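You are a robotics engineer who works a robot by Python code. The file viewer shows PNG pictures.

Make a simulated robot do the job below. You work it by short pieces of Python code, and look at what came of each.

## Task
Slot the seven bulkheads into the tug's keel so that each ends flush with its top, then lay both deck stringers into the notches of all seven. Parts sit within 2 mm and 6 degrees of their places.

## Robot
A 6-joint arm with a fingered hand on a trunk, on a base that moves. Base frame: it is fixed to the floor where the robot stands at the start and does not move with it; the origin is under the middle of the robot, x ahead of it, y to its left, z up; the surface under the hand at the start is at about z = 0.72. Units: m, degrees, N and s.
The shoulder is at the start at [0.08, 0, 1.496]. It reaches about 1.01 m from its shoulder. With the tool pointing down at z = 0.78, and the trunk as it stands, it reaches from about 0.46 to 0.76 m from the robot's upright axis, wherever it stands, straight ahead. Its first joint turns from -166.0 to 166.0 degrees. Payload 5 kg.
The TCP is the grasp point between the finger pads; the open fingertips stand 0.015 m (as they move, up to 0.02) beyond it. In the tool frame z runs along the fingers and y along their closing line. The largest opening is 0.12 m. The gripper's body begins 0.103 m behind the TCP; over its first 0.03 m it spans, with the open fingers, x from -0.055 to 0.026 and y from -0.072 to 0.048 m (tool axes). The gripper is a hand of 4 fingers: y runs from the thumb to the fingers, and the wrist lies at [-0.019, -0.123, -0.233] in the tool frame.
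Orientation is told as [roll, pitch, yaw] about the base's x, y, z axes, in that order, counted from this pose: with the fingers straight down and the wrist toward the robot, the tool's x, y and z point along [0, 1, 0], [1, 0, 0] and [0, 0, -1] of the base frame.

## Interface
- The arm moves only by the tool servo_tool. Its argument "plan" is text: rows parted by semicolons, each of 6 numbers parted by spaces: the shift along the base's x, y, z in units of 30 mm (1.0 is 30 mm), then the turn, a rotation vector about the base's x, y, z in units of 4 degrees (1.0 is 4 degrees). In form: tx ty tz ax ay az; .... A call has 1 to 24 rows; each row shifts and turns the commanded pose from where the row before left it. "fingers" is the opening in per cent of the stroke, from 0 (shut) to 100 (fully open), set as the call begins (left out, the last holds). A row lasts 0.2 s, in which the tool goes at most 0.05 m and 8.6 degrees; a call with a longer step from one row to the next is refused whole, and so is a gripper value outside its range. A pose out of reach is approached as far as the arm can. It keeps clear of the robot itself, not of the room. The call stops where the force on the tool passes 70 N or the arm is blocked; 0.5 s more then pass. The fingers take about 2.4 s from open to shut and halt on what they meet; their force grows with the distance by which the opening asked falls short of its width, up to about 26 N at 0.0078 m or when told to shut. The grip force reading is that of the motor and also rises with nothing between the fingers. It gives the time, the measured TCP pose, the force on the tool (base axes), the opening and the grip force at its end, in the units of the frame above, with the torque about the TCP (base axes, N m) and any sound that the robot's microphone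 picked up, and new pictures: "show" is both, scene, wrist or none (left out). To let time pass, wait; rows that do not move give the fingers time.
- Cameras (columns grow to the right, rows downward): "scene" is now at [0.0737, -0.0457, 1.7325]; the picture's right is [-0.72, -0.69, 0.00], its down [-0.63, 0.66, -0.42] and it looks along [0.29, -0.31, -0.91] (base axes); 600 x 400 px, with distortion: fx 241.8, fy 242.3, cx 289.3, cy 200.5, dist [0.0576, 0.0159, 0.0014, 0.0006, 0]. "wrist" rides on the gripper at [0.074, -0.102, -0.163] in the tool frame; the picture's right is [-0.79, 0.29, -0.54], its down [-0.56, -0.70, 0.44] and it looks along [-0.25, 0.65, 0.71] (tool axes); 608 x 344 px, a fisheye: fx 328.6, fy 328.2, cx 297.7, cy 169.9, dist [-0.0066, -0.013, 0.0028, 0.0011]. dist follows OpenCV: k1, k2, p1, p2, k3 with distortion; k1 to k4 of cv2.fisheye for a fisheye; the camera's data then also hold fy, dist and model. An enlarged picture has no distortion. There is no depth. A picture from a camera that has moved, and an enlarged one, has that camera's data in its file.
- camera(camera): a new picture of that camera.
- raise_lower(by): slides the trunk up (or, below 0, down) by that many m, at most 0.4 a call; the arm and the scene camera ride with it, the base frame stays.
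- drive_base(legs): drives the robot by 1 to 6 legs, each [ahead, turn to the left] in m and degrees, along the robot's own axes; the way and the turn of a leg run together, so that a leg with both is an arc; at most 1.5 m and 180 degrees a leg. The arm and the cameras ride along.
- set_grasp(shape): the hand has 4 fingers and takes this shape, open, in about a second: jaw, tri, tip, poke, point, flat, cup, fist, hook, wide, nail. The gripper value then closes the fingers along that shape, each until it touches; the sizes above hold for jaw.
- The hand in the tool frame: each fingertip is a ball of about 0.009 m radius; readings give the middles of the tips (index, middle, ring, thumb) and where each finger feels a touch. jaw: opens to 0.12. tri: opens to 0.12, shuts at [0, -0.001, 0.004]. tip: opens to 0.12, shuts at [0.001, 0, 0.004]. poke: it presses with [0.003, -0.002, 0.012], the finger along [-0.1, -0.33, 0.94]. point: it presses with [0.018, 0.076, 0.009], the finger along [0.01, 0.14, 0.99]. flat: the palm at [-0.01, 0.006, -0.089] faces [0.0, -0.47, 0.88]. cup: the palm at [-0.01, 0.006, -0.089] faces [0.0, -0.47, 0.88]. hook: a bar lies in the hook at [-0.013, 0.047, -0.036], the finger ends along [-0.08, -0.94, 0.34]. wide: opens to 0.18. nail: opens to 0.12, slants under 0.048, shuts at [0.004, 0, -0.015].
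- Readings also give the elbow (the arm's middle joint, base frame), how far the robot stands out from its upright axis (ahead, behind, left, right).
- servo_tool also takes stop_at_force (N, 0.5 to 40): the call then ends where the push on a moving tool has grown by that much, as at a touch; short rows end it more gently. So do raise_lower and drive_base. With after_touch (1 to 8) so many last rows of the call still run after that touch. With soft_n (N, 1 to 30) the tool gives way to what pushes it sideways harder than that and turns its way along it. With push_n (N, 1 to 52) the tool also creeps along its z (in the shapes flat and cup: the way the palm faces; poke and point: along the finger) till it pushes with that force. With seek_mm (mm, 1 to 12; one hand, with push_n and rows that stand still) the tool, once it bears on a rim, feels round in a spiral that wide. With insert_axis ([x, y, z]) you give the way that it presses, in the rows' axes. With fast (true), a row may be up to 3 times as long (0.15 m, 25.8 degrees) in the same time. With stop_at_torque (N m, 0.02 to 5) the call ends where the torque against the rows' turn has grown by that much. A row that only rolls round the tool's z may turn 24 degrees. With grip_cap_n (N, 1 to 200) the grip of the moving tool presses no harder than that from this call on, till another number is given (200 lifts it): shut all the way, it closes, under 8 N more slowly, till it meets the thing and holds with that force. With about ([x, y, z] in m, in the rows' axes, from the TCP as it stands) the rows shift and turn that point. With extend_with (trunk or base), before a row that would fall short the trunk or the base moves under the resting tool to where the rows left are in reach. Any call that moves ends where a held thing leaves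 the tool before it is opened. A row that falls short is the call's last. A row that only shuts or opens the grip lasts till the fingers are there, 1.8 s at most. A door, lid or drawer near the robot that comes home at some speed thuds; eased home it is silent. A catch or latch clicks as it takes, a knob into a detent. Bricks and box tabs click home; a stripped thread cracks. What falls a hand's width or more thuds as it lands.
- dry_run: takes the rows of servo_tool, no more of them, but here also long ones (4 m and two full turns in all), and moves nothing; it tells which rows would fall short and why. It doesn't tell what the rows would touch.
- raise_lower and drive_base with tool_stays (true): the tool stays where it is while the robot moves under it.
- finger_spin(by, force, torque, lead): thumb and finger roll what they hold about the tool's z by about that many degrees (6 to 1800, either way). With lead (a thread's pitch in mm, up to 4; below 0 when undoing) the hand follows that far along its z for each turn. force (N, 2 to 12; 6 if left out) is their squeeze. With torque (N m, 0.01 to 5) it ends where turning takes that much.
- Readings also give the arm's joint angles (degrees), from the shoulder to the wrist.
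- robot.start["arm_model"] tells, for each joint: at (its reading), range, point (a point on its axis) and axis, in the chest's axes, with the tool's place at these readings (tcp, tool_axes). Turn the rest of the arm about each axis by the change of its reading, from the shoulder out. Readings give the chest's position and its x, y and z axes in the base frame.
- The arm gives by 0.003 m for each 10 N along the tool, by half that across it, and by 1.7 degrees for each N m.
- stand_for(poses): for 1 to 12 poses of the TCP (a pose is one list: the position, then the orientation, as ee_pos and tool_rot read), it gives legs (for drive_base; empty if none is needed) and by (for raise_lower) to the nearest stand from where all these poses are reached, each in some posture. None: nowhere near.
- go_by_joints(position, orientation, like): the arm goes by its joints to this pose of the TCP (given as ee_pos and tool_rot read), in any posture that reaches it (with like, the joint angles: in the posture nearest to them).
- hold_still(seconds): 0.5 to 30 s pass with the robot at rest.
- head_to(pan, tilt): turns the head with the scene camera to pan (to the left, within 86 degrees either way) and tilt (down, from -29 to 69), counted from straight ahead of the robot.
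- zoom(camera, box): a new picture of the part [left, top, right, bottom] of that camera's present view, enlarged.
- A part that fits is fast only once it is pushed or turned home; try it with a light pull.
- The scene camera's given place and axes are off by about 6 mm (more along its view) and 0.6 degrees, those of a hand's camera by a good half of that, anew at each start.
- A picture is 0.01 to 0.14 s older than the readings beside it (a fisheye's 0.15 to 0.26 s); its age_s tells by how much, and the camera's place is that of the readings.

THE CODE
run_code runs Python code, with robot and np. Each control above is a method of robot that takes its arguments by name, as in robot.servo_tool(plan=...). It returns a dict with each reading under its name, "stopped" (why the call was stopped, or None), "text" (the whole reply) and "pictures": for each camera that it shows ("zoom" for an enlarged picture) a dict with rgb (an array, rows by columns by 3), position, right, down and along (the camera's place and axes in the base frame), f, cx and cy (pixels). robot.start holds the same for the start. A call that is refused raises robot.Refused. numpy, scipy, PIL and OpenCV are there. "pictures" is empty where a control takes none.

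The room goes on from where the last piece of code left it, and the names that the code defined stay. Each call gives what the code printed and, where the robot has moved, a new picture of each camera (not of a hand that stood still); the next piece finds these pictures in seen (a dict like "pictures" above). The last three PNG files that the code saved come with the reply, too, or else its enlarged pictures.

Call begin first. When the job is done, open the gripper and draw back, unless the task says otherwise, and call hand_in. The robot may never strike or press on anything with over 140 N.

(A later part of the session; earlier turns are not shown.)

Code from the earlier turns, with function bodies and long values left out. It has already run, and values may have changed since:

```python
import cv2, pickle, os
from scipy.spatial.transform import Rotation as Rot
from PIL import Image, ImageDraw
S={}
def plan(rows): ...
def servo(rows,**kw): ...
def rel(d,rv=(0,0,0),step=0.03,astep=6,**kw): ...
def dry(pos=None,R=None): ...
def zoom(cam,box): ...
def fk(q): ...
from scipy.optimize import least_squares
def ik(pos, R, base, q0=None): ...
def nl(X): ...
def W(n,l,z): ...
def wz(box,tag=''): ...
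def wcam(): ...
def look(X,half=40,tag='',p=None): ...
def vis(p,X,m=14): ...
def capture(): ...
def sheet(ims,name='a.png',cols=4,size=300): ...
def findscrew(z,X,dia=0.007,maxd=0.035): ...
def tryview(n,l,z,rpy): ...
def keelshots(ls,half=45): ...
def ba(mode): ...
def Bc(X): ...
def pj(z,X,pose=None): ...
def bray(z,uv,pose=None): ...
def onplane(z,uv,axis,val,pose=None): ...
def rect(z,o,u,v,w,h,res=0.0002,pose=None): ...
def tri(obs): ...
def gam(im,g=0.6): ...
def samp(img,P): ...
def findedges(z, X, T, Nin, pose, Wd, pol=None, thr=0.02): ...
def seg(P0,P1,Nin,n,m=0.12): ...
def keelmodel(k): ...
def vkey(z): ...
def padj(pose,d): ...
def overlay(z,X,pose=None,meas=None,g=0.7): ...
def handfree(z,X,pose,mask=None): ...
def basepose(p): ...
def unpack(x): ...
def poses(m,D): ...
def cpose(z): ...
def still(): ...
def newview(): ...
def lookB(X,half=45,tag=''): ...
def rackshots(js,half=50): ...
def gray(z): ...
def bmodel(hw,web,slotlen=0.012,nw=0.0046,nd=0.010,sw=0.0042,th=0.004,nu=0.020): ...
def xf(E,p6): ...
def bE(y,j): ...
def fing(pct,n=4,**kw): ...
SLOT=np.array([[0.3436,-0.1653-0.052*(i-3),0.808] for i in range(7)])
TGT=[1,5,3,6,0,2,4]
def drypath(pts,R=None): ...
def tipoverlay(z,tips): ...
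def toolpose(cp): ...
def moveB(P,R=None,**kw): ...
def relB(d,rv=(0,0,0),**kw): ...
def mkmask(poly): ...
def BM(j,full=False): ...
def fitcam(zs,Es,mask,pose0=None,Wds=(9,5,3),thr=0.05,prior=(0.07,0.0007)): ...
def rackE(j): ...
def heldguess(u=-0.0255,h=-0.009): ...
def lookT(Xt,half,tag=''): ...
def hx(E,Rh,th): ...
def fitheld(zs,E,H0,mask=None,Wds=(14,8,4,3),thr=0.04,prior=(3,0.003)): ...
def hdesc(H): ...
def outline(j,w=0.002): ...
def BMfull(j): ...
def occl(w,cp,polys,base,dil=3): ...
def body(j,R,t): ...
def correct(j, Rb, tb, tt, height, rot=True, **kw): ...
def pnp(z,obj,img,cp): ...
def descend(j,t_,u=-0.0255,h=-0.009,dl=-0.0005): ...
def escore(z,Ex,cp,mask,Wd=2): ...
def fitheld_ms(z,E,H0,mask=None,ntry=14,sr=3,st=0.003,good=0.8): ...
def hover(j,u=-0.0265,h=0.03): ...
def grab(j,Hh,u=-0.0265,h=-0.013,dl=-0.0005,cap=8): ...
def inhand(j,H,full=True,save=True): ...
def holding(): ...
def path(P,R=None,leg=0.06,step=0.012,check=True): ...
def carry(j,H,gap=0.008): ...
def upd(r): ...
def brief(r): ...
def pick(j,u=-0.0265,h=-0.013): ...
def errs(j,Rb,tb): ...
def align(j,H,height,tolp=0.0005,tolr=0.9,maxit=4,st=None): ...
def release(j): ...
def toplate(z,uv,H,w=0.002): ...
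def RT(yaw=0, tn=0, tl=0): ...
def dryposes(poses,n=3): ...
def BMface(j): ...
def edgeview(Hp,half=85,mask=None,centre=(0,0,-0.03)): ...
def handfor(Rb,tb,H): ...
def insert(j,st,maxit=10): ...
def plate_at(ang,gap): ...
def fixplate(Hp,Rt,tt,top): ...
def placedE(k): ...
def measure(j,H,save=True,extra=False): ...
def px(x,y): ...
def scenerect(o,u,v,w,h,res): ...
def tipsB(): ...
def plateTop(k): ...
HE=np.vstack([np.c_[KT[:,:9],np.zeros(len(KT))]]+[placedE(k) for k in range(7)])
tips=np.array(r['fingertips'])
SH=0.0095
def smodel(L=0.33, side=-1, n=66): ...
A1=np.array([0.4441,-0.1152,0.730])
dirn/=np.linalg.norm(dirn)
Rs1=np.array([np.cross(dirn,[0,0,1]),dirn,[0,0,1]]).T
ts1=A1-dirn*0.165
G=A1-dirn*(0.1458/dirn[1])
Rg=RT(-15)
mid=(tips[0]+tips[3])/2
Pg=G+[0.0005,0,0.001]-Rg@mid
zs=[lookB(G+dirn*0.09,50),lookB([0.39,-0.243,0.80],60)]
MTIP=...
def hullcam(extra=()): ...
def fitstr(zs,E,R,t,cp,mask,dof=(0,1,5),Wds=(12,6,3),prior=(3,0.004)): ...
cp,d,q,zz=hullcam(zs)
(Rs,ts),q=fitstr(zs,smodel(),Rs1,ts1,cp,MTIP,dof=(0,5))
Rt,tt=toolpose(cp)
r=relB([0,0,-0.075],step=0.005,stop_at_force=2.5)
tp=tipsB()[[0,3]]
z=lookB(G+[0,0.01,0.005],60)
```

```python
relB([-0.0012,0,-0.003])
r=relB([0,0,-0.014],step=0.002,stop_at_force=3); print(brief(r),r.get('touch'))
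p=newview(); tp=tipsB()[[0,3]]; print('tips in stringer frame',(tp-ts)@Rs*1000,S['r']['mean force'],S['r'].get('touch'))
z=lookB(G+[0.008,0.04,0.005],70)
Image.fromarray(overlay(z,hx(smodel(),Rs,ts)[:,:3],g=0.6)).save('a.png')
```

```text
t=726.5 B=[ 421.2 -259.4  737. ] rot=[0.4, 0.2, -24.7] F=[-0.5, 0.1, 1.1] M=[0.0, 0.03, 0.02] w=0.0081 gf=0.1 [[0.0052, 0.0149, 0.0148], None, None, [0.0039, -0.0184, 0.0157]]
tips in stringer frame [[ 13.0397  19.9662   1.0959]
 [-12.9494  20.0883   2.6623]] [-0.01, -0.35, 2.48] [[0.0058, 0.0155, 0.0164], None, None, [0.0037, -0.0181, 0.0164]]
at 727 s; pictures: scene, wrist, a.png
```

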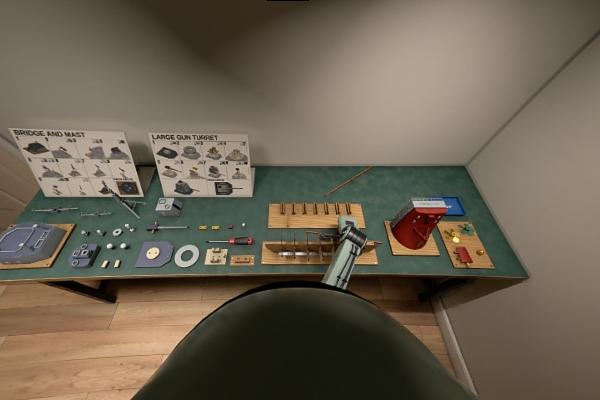

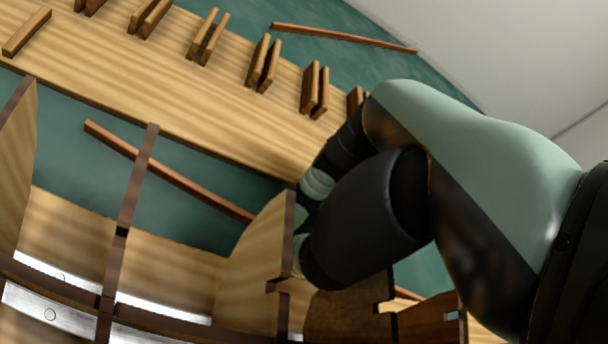

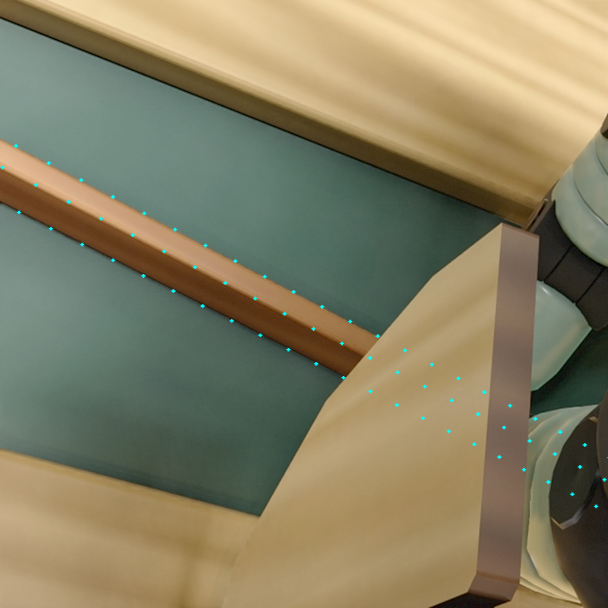

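```python
r=fing(0,n=5,grip_cap_n=5); print(brief(r),r.get('touch'),r['fingertips'])
r=relB([0,0,0.006],step=0.002); print(brief(r),r.get('touch'))
p=newview(); print(S['r'].get('touch'),S['r']['fingertips'])
za_=lookB(A1,35); zb_=lookB(G+[0.008,0.04,0.005],70)
sheet([overlay(z,hx(smodel(),Rs,ts+[0,0,0.006])[:,:3],g=0.6) for z in (za_,zb_)],cols=2,size=608)
```

```text
t=728.5 B=[ 421.5 -259.   737.4] rot=[0.3, 0.0, -24.6] F=[1.1, 0.1, 2.9] M=[0.02, -0.03, 0.02] w=0.0001 gf=4.9 [[0.0029, 0.0059, 0.0101], None, None, [0.001, -0.0022, 0.0068]] [[0.0016, 0.0095, 0.0057], [-0.0106, -0.0047, -0.0662], [-0.033, -0.0072, -0.0739], [0.0004, -0.0087, 0.004]]
t=729.6 B=[ 420.4 -260.   741.3] rot=[0.4, 0.2, -24.7] F=[-0.8, 1.1, 2.1] M=[0.0, -0.03, 0.0] w=0.0001 gf=5.1 None
None [[0.0027, 0.0048, 0.0049], [-0.0113, -0.0041, -0.0668], [-0.0327, -0.0056, -0.0757], [0.0003, -0.0061, 0.0029]]
at 730 s; pictures: scene, wrist, a.png
```

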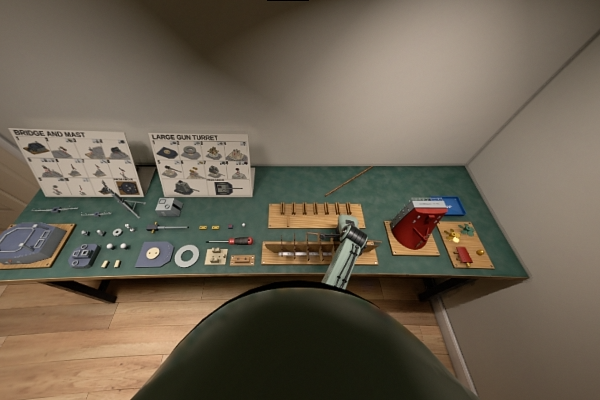

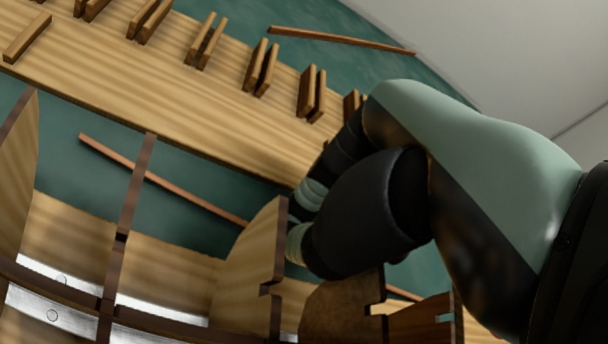

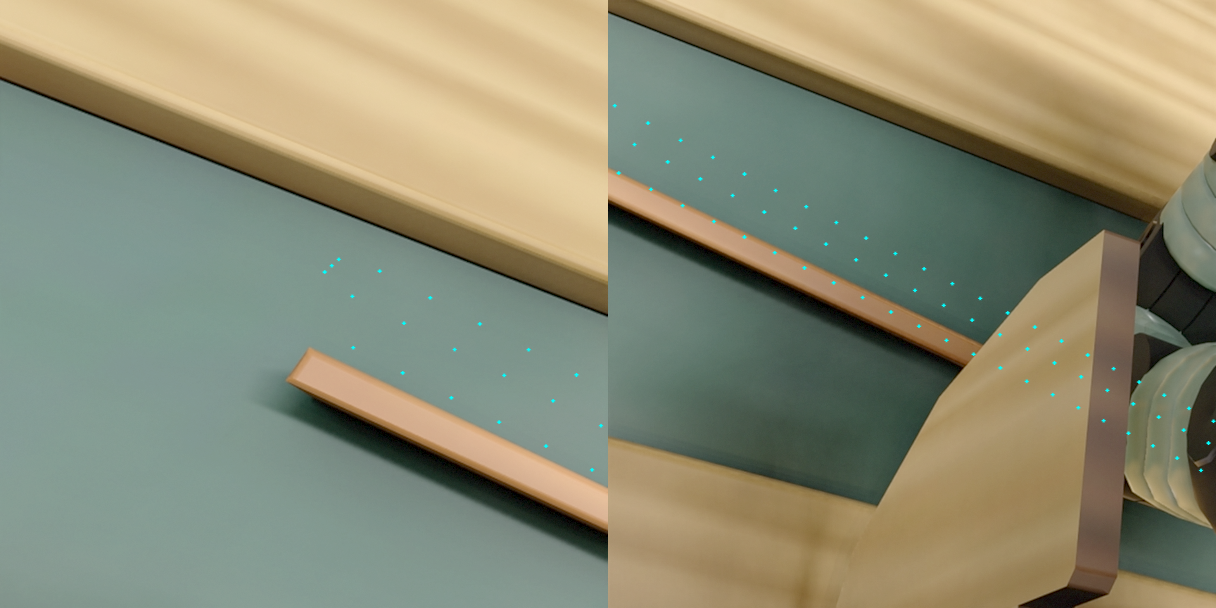

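```python
p=newview(); print(S['r']['text']); print(tipsB()[[0,3]],(tipsB()[[0,3]]-ts)@Rs*1000)
za_=lookB(A1,29); zb_=lookB([0.40,-0.39,0.725],35)
print(onplane(za_,[[300,300]],2,0.729))
sheet([gam(z['rgb'],0.6) for z in (za_,zb_)],cols=2,size=608)
```

```text
clock: 730.6
ee_pos: [0.3697, -0.3278, 0.7415]
tool_rot: [0.4, 0.2, -24.7]
force: [-0.1, 0.3, 0.8]
mean force: [0.26, 0.53, 1.01]
moment: [-0.01, -0.01, -0.02]
grip_width: 0.0001
gripper_force: 4.3
shape: tip
fingertips: [[0.0027, 0.0048, 0.0049], [-0.0113, -0.0041, -0.0668], [-0.0327, -0.0056, -0.0757], [0.0003, -0.0061, 0.0029]]
joint angles: [29.3, 8.9, 0.0, 71.3, 13.0, -45.2, -21.1]
elbow: [-0.005, -0.0857, 1.0704]
trunk travel left (down, up): [-0.745, 0.095]
robot x, y, heading: [-0.156, -0.0108, -10.6]
stands out: [0.632, 0.296, 0.338, 0.338]
chest position: [-0.1591, -0.0073, 1.4657]
chest axes: [[0.9838, -0.1792, 0.0], [0.1792, 0.9838, 0.0], [0.0, 0.0, 1.0]]
head pan, tilt: [0.0, 55.1]
[[ 0.4256 -0.258   0.7367]
 [ 0.4145 -0.2575  0.7387]] [[ 5.1674 21.1729  6.7132]
 [-5.8993 19.7476  8.7297]]
[[ 0.4436 -0.114   0.729 ]]
at 731 s; pictures: scene, wrist, a.png
```

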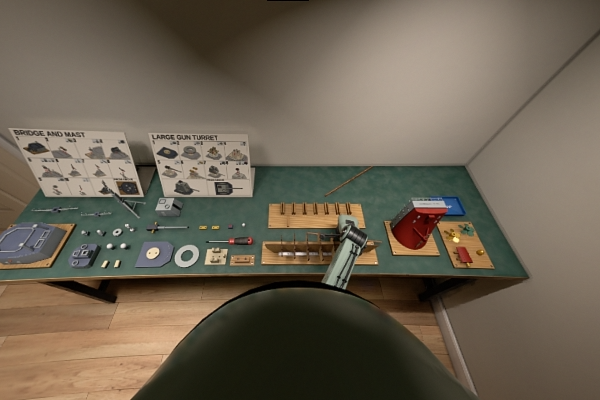

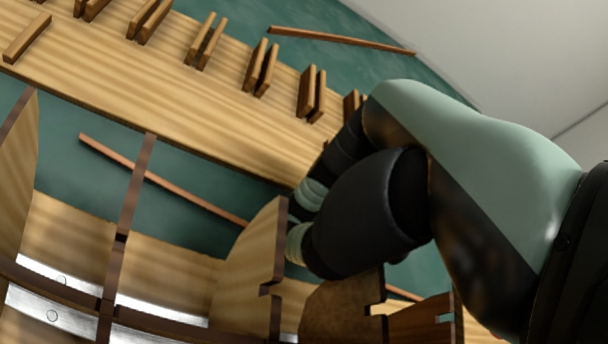

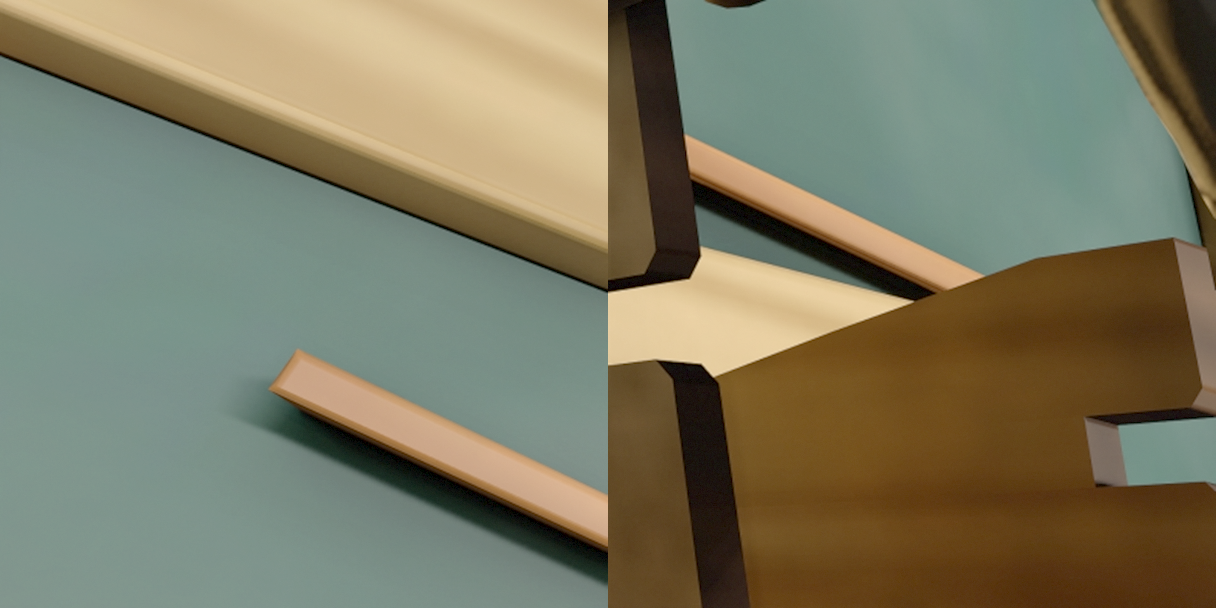

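```python
L_=onplane(za_,[[297,350],[270,390],[606,497],[606,550]],2,0.7297); R_=onplane(zb_,[[686-608,135],[692-608,178],[983-608,274],[940-608,292]],2,0.7297)
print(((np.vstack([L_,R_])-ts)@Rs*1000).round(1))
z=lookB(G+[0.004,0.03,0.0],40)
Image.fromarray(overlay(z,hx(smodel(),Rs,ts)[:,:3],g=0.6)).save('a.png')
```

```text
[[  -5.9  163.2   -0.3]
 [ -10.2  162.4   -0.3]
 [  -5.1  138.2   -0.3]
 [  -9.6  135.5   -0.3]
 [   2.8  -80.4   -0.3]
 [  -1.9  -81.6   -0.3]
 [   4.9 -132.8   -0.3]
 [  -0.2 -124.5   -0.3]]
at 731 s; pictures: a.png
```

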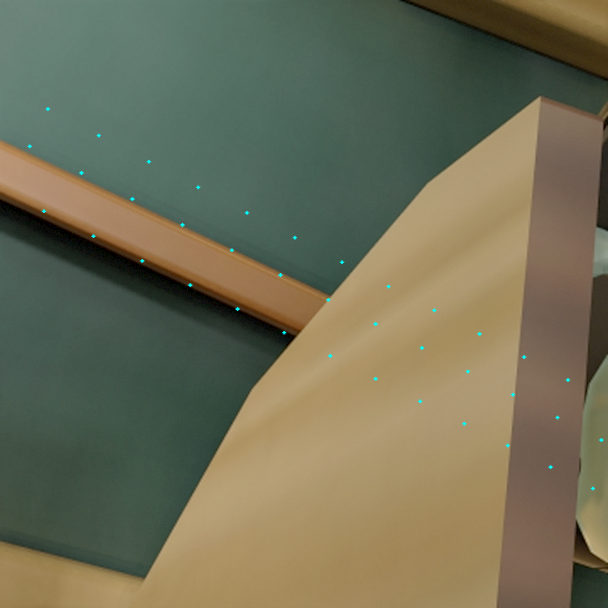

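```python
r=relB(Rs[:,0]*0.005,step=0.001); p=newview(); print(brief(S['r']),S['r']['mean force'],S['r'].get('touch'),(tipsB()[[0,3]]-ts)@Rs*1000)
za_=lookB(A1,29); z=lookB(G+[0.004,0.03,0.0],40)
sheet([overlay(z_,hx(smodel(),Rs,ts)[:,:3],g=0.6) for z_ in (za_,z)],cols=2,size=608)
```

```text
t=732.7 B=[ 425.6 -260.8  741.4] rot=[0.4, 0.2, -24.7] F=[-0.1, 0.7, 3.2] M=[-0.03, 0.04, 0.0] w=0.0001 gf=5.0 [-0.39, 0.92, 3.29] None [[10.146  20.8726  6.287 ]
 [-0.9205 19.4495  8.3061]]
at 733 s; pictures: scene, wrist, a.png
```

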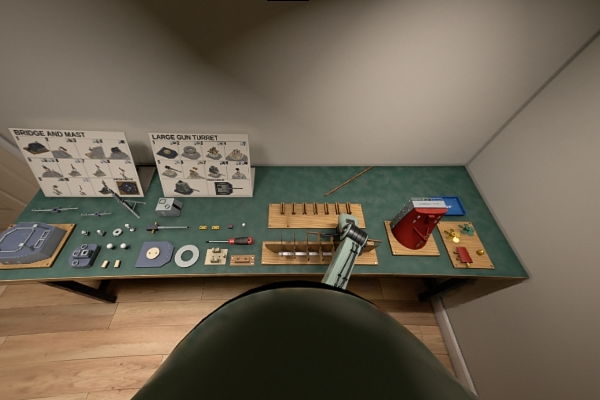

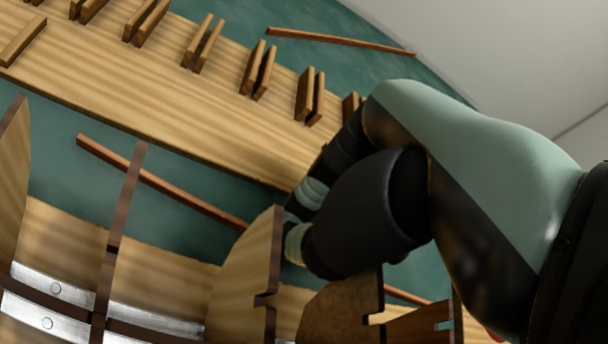

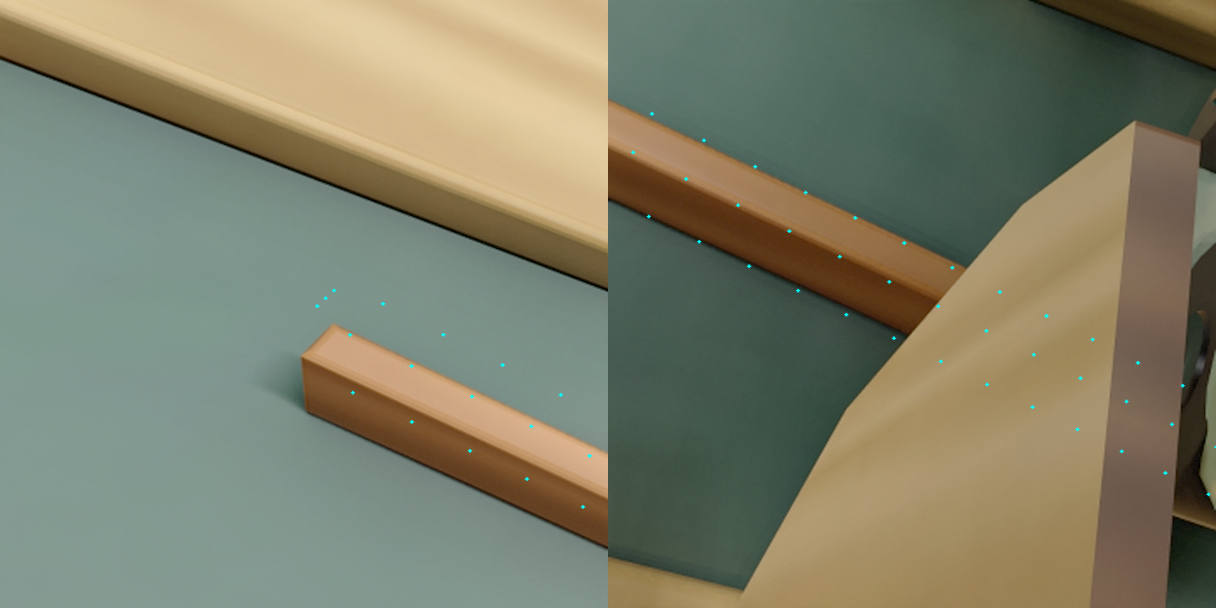

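```python
r=relB([0,0,0.008],step=0.002); r=relB([0,0,0.095],step=0.008,stop_at_force=3); print(brief(r))
newview(); zz_=lookB(A1,29)
moveB([0.46,-0.2,0.88],RT(0)); moveB([0.47,-0.10,0.95],RT(0,-60,0),astep=5)
r=upd(robot.set_grasp(shape='nail'))
ims=[cv2.resize(gam(zz_['rgb'],0.6),(500,500))]
for pct in (40,14,3):
    r=fing(pct,n=8,grip_cap_n=200); r=still(); print(pct,r['fingertips'],r['grip_width'],r['gripper_force'])
    im=scenerect([0,-0.08,-0.14],[0,1,0],[0,0,1],0.2,0.2,0.0004).copy()
    for k_ in range(0,21,2): cv2.line(im,(k_*25,0),(k_*25,499),(255,255,0) if k_==8 else (90,90,90),1); cv2.line(im,(0,k_*25),(499,k_*25),(255,255,0) if k_==14 else (90,90,90),1)
    ims.append(gam(im,0.75))
    if pct==14: newview(); zn=wz([240,150,340,280]); ims.append(cv2.resize(tipoverlay(zn,S['r']['fingertips']),(500,500)))
sheet(ims,cols=3,size=500)
```

```text
t=738.0 B=[ 424.8 -261.3  842.5] rot=[0.4, 0.1, -24.7] F=[-0.6, -0.2, -1.1] M=[0.0, 0.03, 0.0] w=0.0001 gf=4.8
40 [[0.0036, 0.0325, -0.0146], [-0.0107, -0.0041, -0.0548], [-0.0326, -0.0088, -0.0648], [0.0024, -0.0333, -0.0163]] 0.0483 0.0
14 [[0.005, 0.0172, -0.0138], [-0.011, -0.0042, -0.0555], [-0.0341, -0.0081, -0.0653], [0.0029, -0.019, -0.016]] 0.0151 0.0
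3 [[0.0045, 0.011, -0.0146], [-0.0119, -0.0032, -0.055], [-0.0332, -0.0076, -0.0645], [0.0031, -0.0122, -0.0172]] 0.0041 0.0
at 754 s; pictures: scene, wrist, a.png
```

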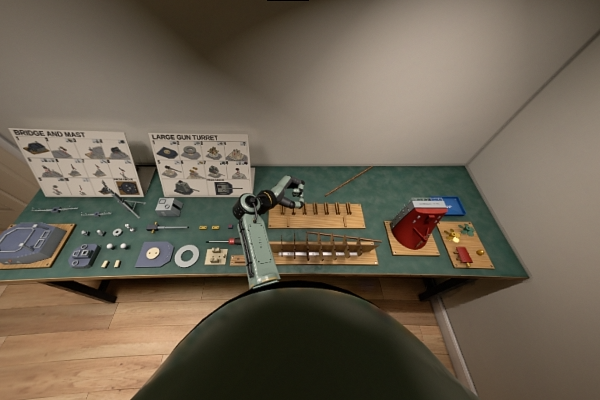

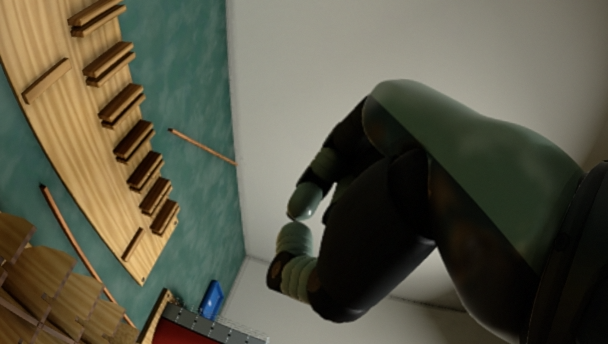

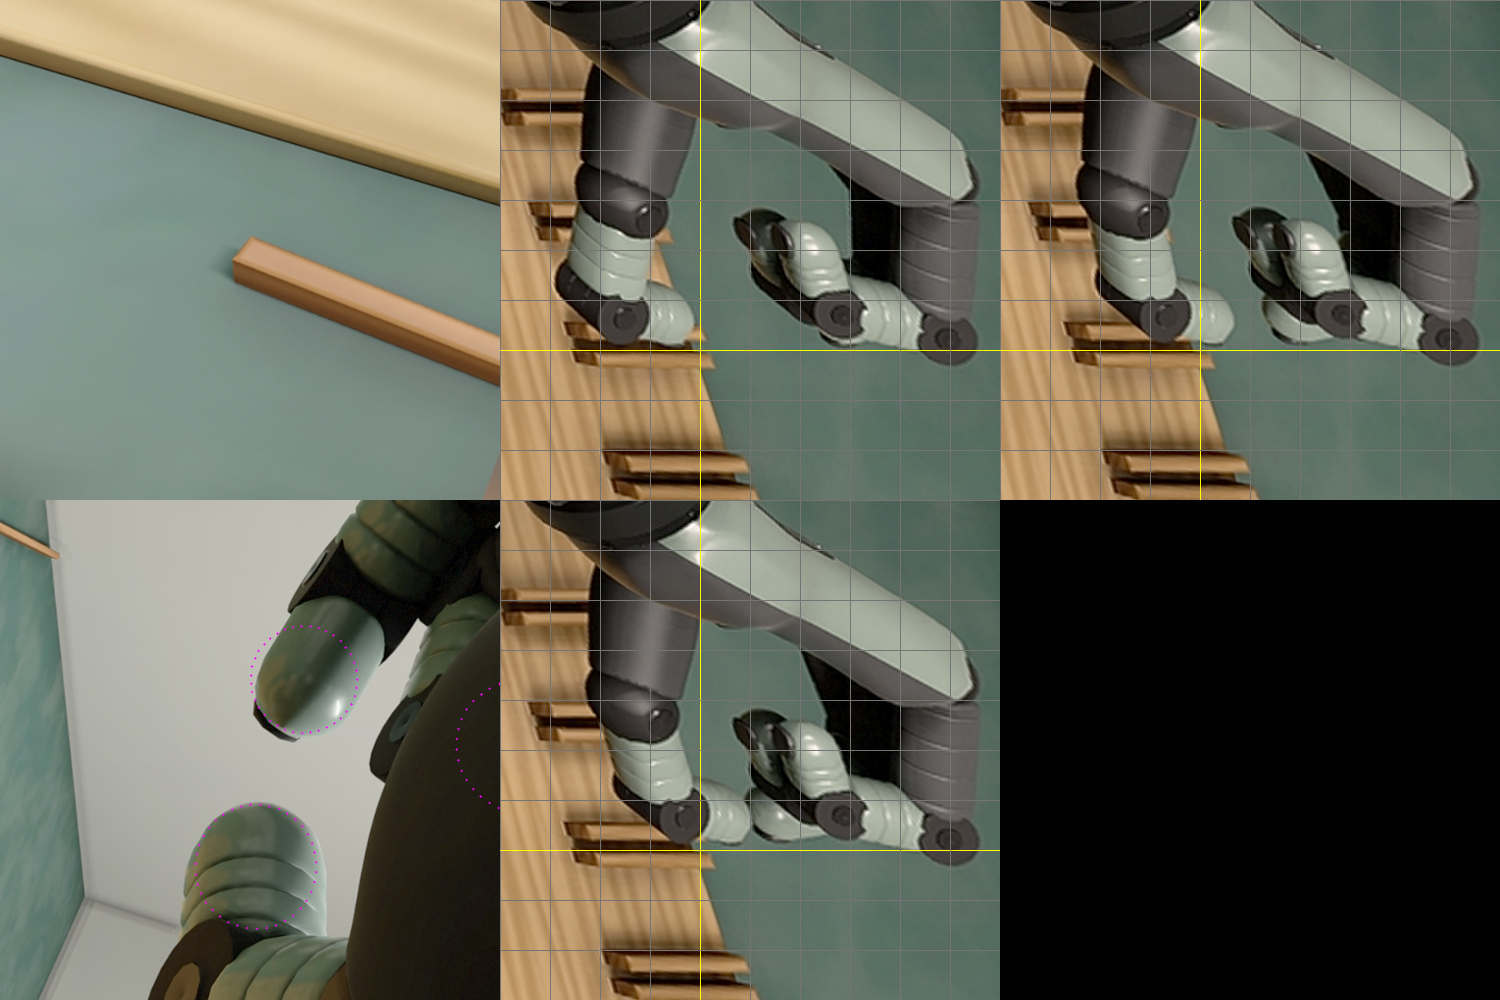

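```python
moveB([0.46,-0.2,0.88],RT(0),astep=5)
r=upd(robot.set_grasp(shape='tip')); r=fing(6,n=10)
for pct in (3,2.2,1.6,1.2):
    fing(6,n=3); r=fing(pct,n=4,grip_cap_n=2.5); r=still(); t_=np.array(r['fingertips']); print(pct,t_[[0,3]].tolist(),round((t_[0,1]-t_[3,1])*1000,1),r['grip_width'],r['gripper_force'])
r=fing(6,n=3)
# height of the stringer from the last end view
tb2=onplane(za_,[[307,412]],2,0.7204)[0]; t0,d0=bray(za_,[[302,357]]); d0=d0[0]
s_=np.linalg.lstsq(d0[:2,None],tb2[:2]-t0[:2],rcond=None)[0][0]; print('height',(t0+d0*s_)[2]-0.7204)
```

```text
3 [[0.0033, 0.0112, 0.0053], [0.0006, -0.0124, 0.004]] 23.6 0.0022 0.0
2.2 [[0.0021, 0.0113, 0.0056], [-0.0003, -0.0105, 0.0032]] 21.8 0.0041 0.1
1.6 [[0.003, 0.0062, 0.0043], [0.0002, -0.0096, 0.0046]] 15.8 0.0 2.9
1.2 [[0.0033, 0.0076, 0.0053], [-0.0002, -0.007, 0.0042]] 14.6 0.0001 2.4
height 0.009060820813852177
at 775 s; pictures: scene, wrist
```

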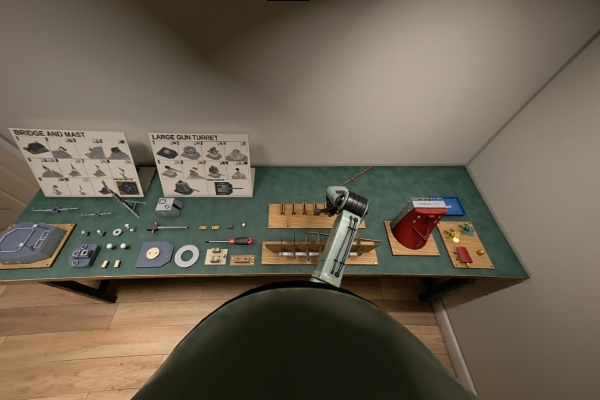

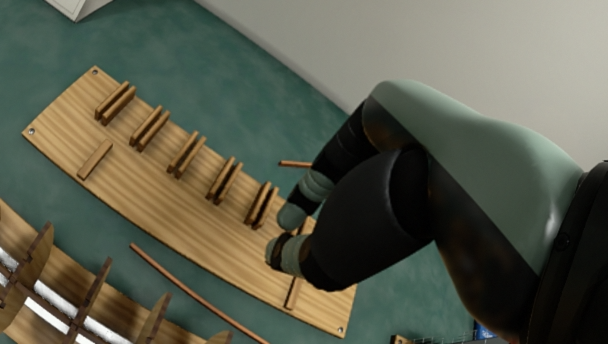

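```python
SH=0.009
ts=ts.copy(); ts[2]=0.7294
moveB([Pg[0],Pg[1],0.86],Rg); still(); moveB([Pg[0],Pg[1],0.835],Rg); newview()
zs=[lookB(G+dirn*0.09,50),lookB([0.39,-0.243,0.80],60),lookB([0.398,-0.40,0.729],40)]
cp,d,q,zz=hullcam(zs[:2]); print(d,q)
Rs0=Rs@Rot.from_euler('z',2.0,degrees=True).as_matrix()
(Rs,ts),q=fitstr(zs,smodel(),Rs0,ts+Rs[:,0]*0.001,cp,MTIP,dof=(0,5),Wds=(16,8,4,3)); print(q,ts,Rs[:,1])
Rt,tt=toolpose(cp); tp=np.array(S['r']['fingertips'])[[0,3]]@Rt.T+tt; print('tips in stringer frame',(tp-ts)@Rs*1000,'thumb base',tt+Rt@np.array([0.008,-0.036,-0.085]))
sheet([overlay(z,np.vstack([hx(smodel(),Rs,ts)[:,:3],HE[:,:3]]),cp) for z in zs],cols=3,size=500)
```

```text
[ 0.0002 -0.0005 -0.0133  0.0012  0.0005  0.0011] (27, 0.8001007874523699)
(171, 0.18) [ 0.4187 -0.2782  0.7294] [0.1467 0.9892 0.    ]
tips in stringer frame [[ 11.5124  18.4318 100.0246]
 [-15.8091  19.2693 101.8139]] thumb base [ 0.3871 -0.2424  0.9192]
at 778 s; pictures: scene, wrist, a.png
```

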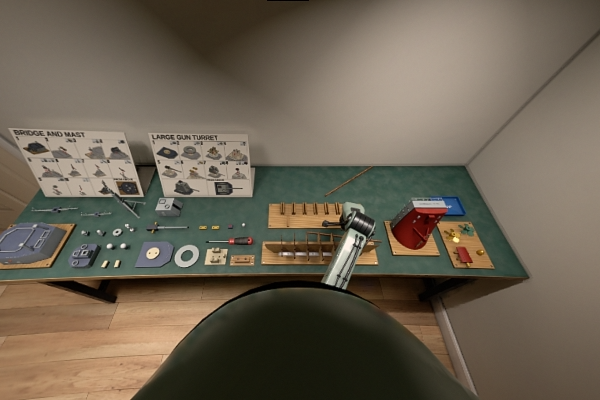

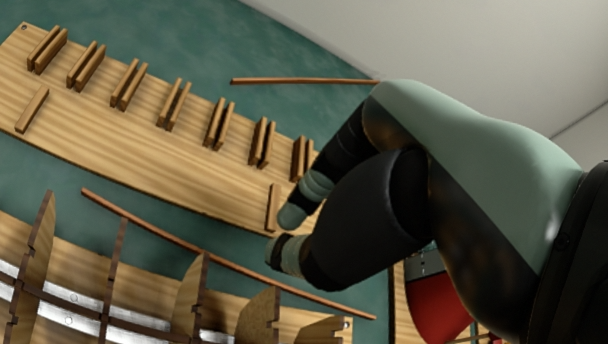

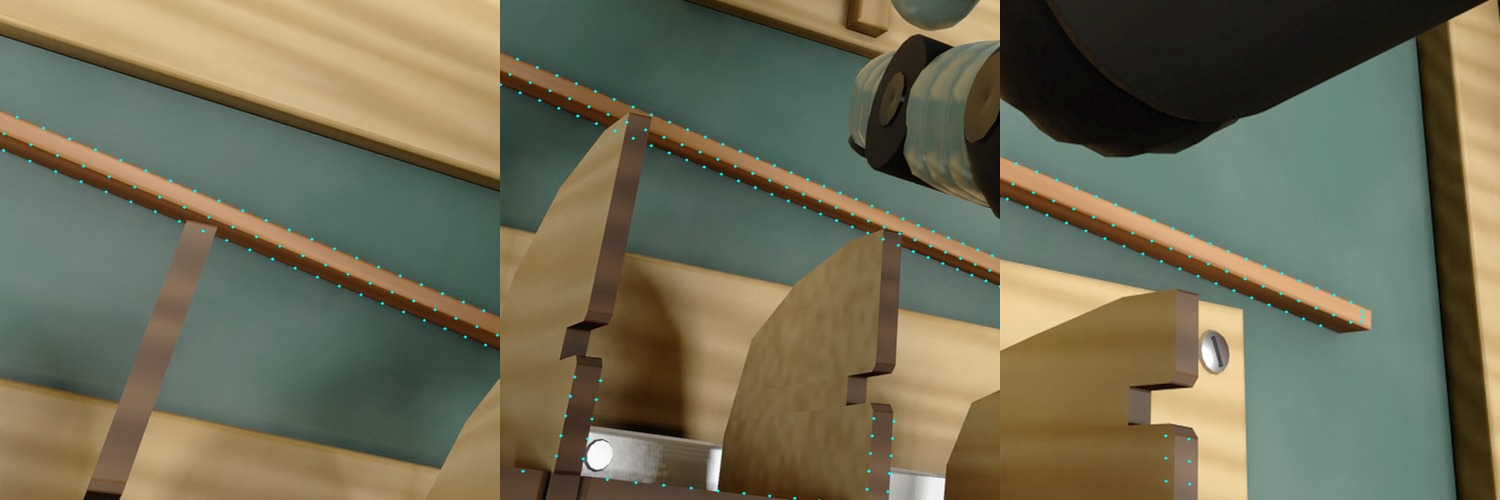

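```python
(Rs,ts),q=fitstr(zs,smodel(),Rs,ts,cpose(S['w']),MTIP,dof=(0,5),Wds=(16,8,4,3)); print(q,ts,Rs[:,1])
tp=(tipsB()[[0,3]]-ts)@Rs; print(tp*1000)
relB(Rs[:,0]*-tp[:,0].mean()+[0,0,-0.01])
r=relB([0,0,-0.076],step=0.005,stop_at_force=2.5); print(brief(r),r.get('touch'))
def strview(Rs,ts,dof=(0,5),Wds=(12,6,3),show=True):
    newview(); zs=[lookB(ts+Rs[:,1]*0.145,32),lookB(ts+Rs[:,1]*0.075,45),lookB(ts-Rs[:,1]*0.11,35)]
    cp=cpose(S['w']); m_=occl(S['w'],cp,[body(k,np.eye(3),SLOT[TGT[k]]) for k in range(7)],MTIP,dil=5)
    (Rs,ts),q=fitstr(zs,smodel(),Rs,ts,cp,m_,dof=dof,Wds=Wds,prior=(5,0.004))
    tp=(tipsB()[[0,3]]-ts)@Rs
    print(S['r']['clock'],q,'ts',(ts*1000).round(1),'rpy',Rot.from_matrix(Rs).as_euler('yxz',degrees=True).round(1),'tips',(tp*1000).round(1).tolist(),'F',S['r']['mean force'],'gf',S['r']['gripper_force'],'touch',S['r'].get('touch'))
    if show: sheet([overlay(z,hx(smodel(),Rs,ts)[:,:3],cp,g=0.6) for z in zs],cols=3,size=500)
    return Rs,ts,tp
Rs,ts,tp=strview(Rs,ts)
relB(Rs[:,0]*-(tp[:,0].mean()+0.0002)+[0,0,-0.003])
r=relB([0,0,-0.016],step=0.002,stop_at_force=6); print(brief(r),r.get('touch'))
Rs,ts,tp=strview(Rs,ts)
```

```text
(166, 0.17) [ 0.4184 -0.2782  0.7294] [0.1335 0.991  0.    ]
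[[ 11.9536  18.9653  98.8688]
 [-15.3671  19.8042 100.67  ]]
t=782.1 B=[ 423.3 -259.7  749.1] rot=[-0.1, 0.0, -24.9] F=[-0.4, -0.1, 0.0] M=[0.01, 0.0, 0.02] w=0.0059 gf=0.0 None
782.6 (25, 0.65) ts [ 419.2 -278.3  729.4] rpy [ 0.   0.  -7.6] tips [[14.7, 19.0, 14.8], [-12.7, 19.9, 16.6]] F [-0.11, -0.2, 0.21] gf 0.1 touch None
  !! 785.5 stopped in row 8: the force on the tool changed by as much as was asked; the commanded pos {}
t=785.5 B=[ 422.8 -262.7  736. ] rot=[-0.1, -0.1, -24.9] F=[0.0, -0.4, 0.6] M=[0.04, -0.02, -0.01] w=0.0084 gf=0.1 [[0.0059, 0.0162, 0.0151], None, None, None]
786.0 (8, 0.19) ts [ 419.  -278.3  729.4] rpy [ 0.   0.  -7.1] tips [[13.8, 17.4, 2.2], [-13.5, 18.5, 3.9]] F [0.08, -0.01, 1.21] gf 0.1 touch [[0.0057, 0.0149, 0.0157], None, None, None]
at 786 s; pictures: scene, wrist, a.png
```

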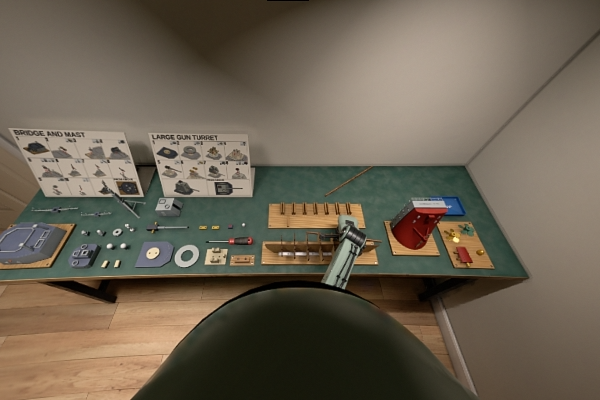

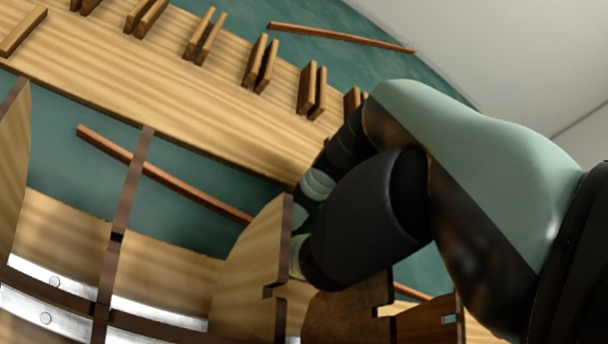

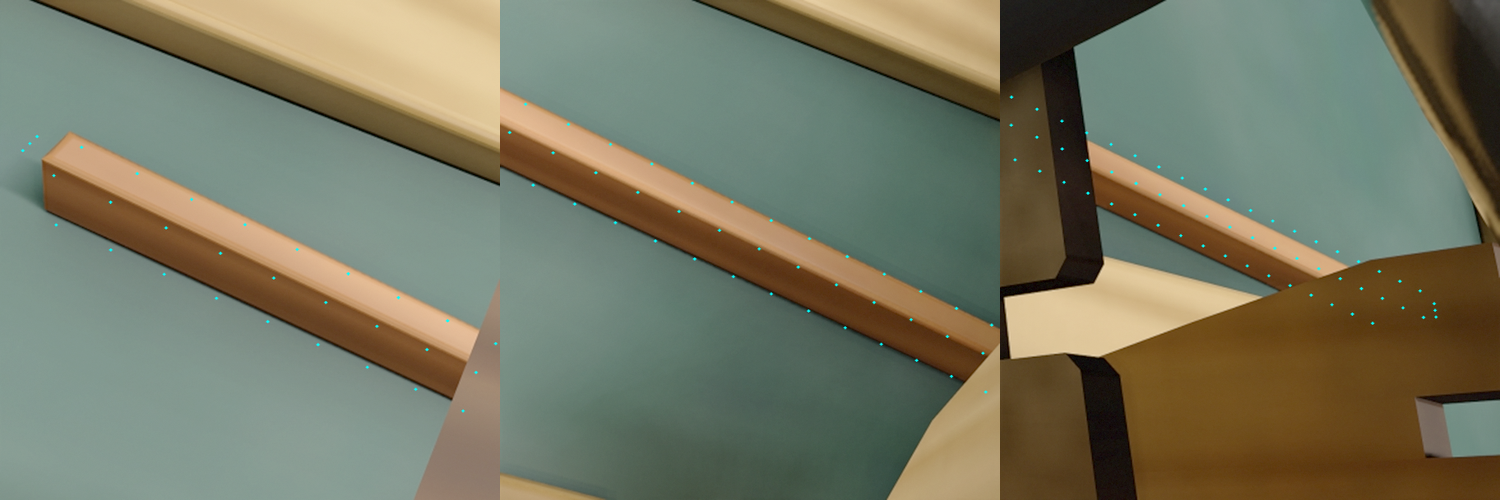

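```python
from matplotlib.path import Path as MPath
def unoccluded(X,c,margin=0.003):
    ok=np.ones(len(X),bool)
    for k in range(7):
        o=outline(k)[:,[0,2]]; o=o+np.sign(o-[0,-0.03])*margin; pth=MPath(o)
        for w in (-0.004,0,0.004):
            l=SLOT[TGT[k],1]+w; s_=(l-c[1])/(X[:,1]-c[1]+1e-12); Q=c+(X-c)*s_[:,None]
            ok&=~((s_>0)&(s_<0.985)&pth.contains_points(np.c_[Q[:,0]-0.3436,Q[:,2]-0.811]))
    s_=(0.3436-c[0])/(X[:,0]-c[0]+1e-12); Q=c+(X-c)*s_[:,None]
    ok&=~((s_>0)&(s_<1)&(Q[:,2]<0.8125)&(Q[:,1]>-0.397)&(Q[:,1]<0.066))
    return ok
def strview(Rs,ts,dof=(0,1,5),Wds=(14,7,3),show=True,spots=((0.145,32),(0.075,45),(-0.11,35))):
    newview(); zs=[lookB(ts+Rs[:,1]*a,h) for a,h in spots]
    cp=cpose(S['w']); E=smodel(); E=E[unoccluded(hx(E,Rs,ts)[:,:3],cp[1])]
    (Rs,ts),q=fitstr(zs,E,Rs,ts,cp,MTIP,dof=dof,Wds=Wds,prior=(5,0.004))
    tp=(tipsB()[[0,3]]-ts)@Rs
    print(S['r']['clock'],q,'ts',(ts*1000).round(1),'roll,pitch,yaw',Rot.from_matrix(Rs).as_euler('yxz',degrees=True).round(1),'tips',(tp*1000).round(1).tolist(),'F',S['r']['mean force'],'gf',S['r']['gripper_force'],'touch',S['r'].get('touch'))
    if show: sheet([overlay(z,hx(E,Rs,ts)[:,:3],cp,g=0.6) for z in zs],cols=3,size=500)
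    return Rs,ts,tp
r=servo([np.zeros(6)]*4,push_n=5); print(brief(r),r.get('touch'))
Rs,ts,tp=strview(Rs,ts-Rs[:,1]*0.002,Wds=(25,14,7,3))
```

```text
Traceback (most recent call last):
  File "code117", line 2, in <module>
    from matplotlib.path import Path as MPath
ModuleNotFoundError: No module named 'matplotlib'
at 786 s; pictures: none, as the robot has not moved
```

```python
def unoccluded(X,c,margin=0.003):
    ok=np.ones(len(X),bool)
    for k in range(7):
        o=(outline(k)[:,[0,2]]*1000).astype(np.float32)
        for w in (-0.004,0,0.004):
            l=SLOT[TGT[k],1]+w; s_=(l-c[1])/(X[:,1]-c[1]+1e-12); Q=c+(X-c)*s_[:,None]
            for i in np.nonzero((s_>0)&(s_<0.985)&ok)[0]:
                if cv2.pointPolygonTest(o,(float((Q[i,0]-0.3436)*1000),float((Q[i,2]-0.811)*1000)),True)>-margin*1000: ok[i]=False
    s_=(0.3436-c[0])/(X[:,0]-c[0]+1e-12); Q=c+(X-c)*s_[:,None]
    ok&=~((s_>0)&(s_<1)&(Q[:,2]<0.8125)&(Q[:,1]>-0.397)&(Q[:,1]<0.066))
    return ok
def strview(Rs,ts,dof=(0,1,5),Wds=(14,7,3),show=True,spots=((0.145,32),(0.075,45),(-0.11,35))):
    newview(); zs=[lookB(ts+Rs[:,1]*a,h) for a,h in spots]
    cp=cpose(S['w']); E=smodel(); E=E[unoccluded(hx(E,Rs,ts)[:,:3],cp[1])]
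    (Rs,ts),q=fitstr(zs,E,Rs,ts,cp,MTIP,dof=dof,Wds=Wds,prior=(5,0.004))
    tp=(tipsB()[[0,3]]-ts)@Rs
    print(S['r']['clock'],q,'ts',(ts*1000).round(1),'roll,pitch,yaw',Rot.from_matrix(Rs).as_euler('yxz',degrees=True).round(1),'tips',(tp*1000).round(1).tolist(),'F',S['r']['mean force'],'gf',S['r']['gripper_force'],'touch',S['r'].get('touch'))
    if show: sheet([overlay(z,hx(E,Rs,ts)[:,:3],cp,g=0.6) for z in zs],cols=3,size=500)
    return Rs,ts,tp
r=servo([np.zeros(6)]*4,push_n=5); print(brief(r),r.get('touch'))
Rs,ts,tp=strview(Rs,ts-Rs[:,1]*0.002,Wds=(25,14,7,3))
```

```text
t=786.9 B=[ 422.1 -262.2  735.6] rot=[-0.1, -0.3, -24.9] F=[1.1, 1.4, 5.4] M=[0.03, -0.09, 0.02] w=0.0078 gf=0.0 [[0.0066, 0.014, 0.0162], None, None, [0.0043, -0.0183, 0.0142]]
787.4 (54, 0.53) ts [ 418.7 -280.   729.4] roll,pitch,yaw [ 0.   0.  -7.6] tips [[13.4, 19.4, 1.8], [-12.9, 20.3, 3.4]] F [0.91, 1.24, 6.0] gf 0.1 touch [[0.0052, 0.0142, 0.016], None, None, None]
at 787 s; pictures: scene, wrist, a.png
```

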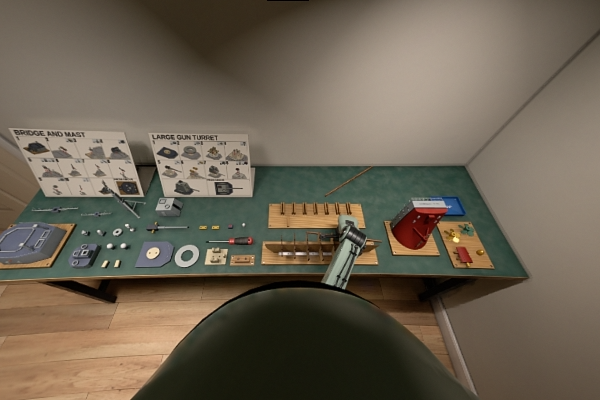

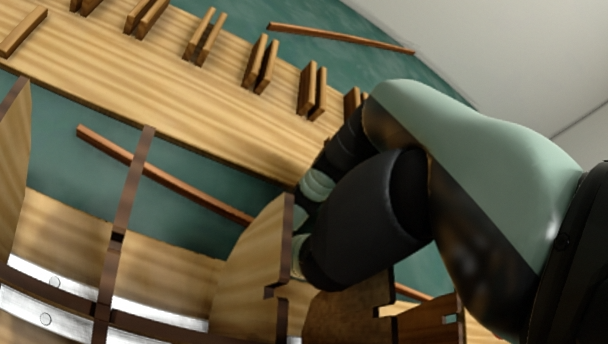

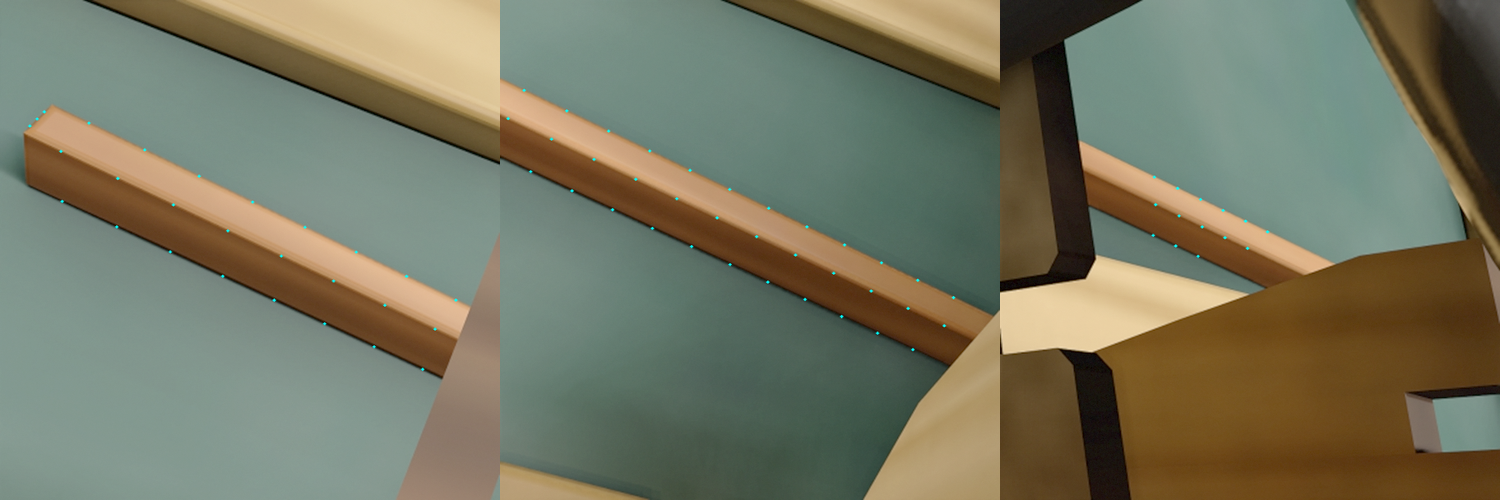

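```python
Rs,ts,tp=strview(Rs,ts,dof=(0,1,5))
print(S['r']['text'])
Image.fromarray(S['w']['rgb']).resize((1216,688)).save('b.png')
sc=robot.camera(camera='scene')['pictures']['scene']
Image.fromarray(sc['rgb']).resize((1200,800)).save('c.png')
```

```text
787.9 (44, 0.27) ts [ 418.2 -280.2  729.4] roll,pitch,yaw [ 0.   0.  -7.6] tips [[13.8, 19.6, 1.6], [-12.5, 20.6, 3.2]] F [0.34, 1.15, 6.32] gf 0.1 touch [[0.0061, 0.0139, 0.0162], None, None, None]
clock: 787.9
ee_pos: [0.3712, -0.3302, 0.7358]
tool_rot: [-0.1, -0.4, -24.9]
force: [0.6, 0.8, 5.3]
mean force: [0.34, 1.15, 6.32]
moment: [0.03, -0.08, -0.01]
grip_width: 0.0065
gripper_force: 0.1
shape: tip
fingertips: [[0.0019, 0.0121, 0.0048], [-0.0123, -0.0035, -0.0551], [-0.0332, -0.0078, -0.0663], [-0.0006, -0.0141, 0.003]]
touch: [[0.0061, 0.0139, 0.0162], -, -, -]
joint angles: [29.1, 9.3, 0.0, 69.7, 12.7, -43.3, -21.1]
elbow: [0.0013, -0.0846, 1.0714]
trunk travel left (down, up): [-0.745, 0.095]
robot x, y, heading: [-0.156, -0.0108, -10.6]
stands out: [0.632, 0.296, 0.338, 0.338]
chest position: [-0.1606, -0.0066, 1.4665]
chest axes: [[0.9838, -0.1792, 0.0005], [0.1792, 0.9838, -0.0002], [-0.0004, 0.0003, 1.0]]
head pan, tilt: [0.0, 55.1]
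at 788 s; pictures: scene, wrist, a.png, b.png, c.png
```

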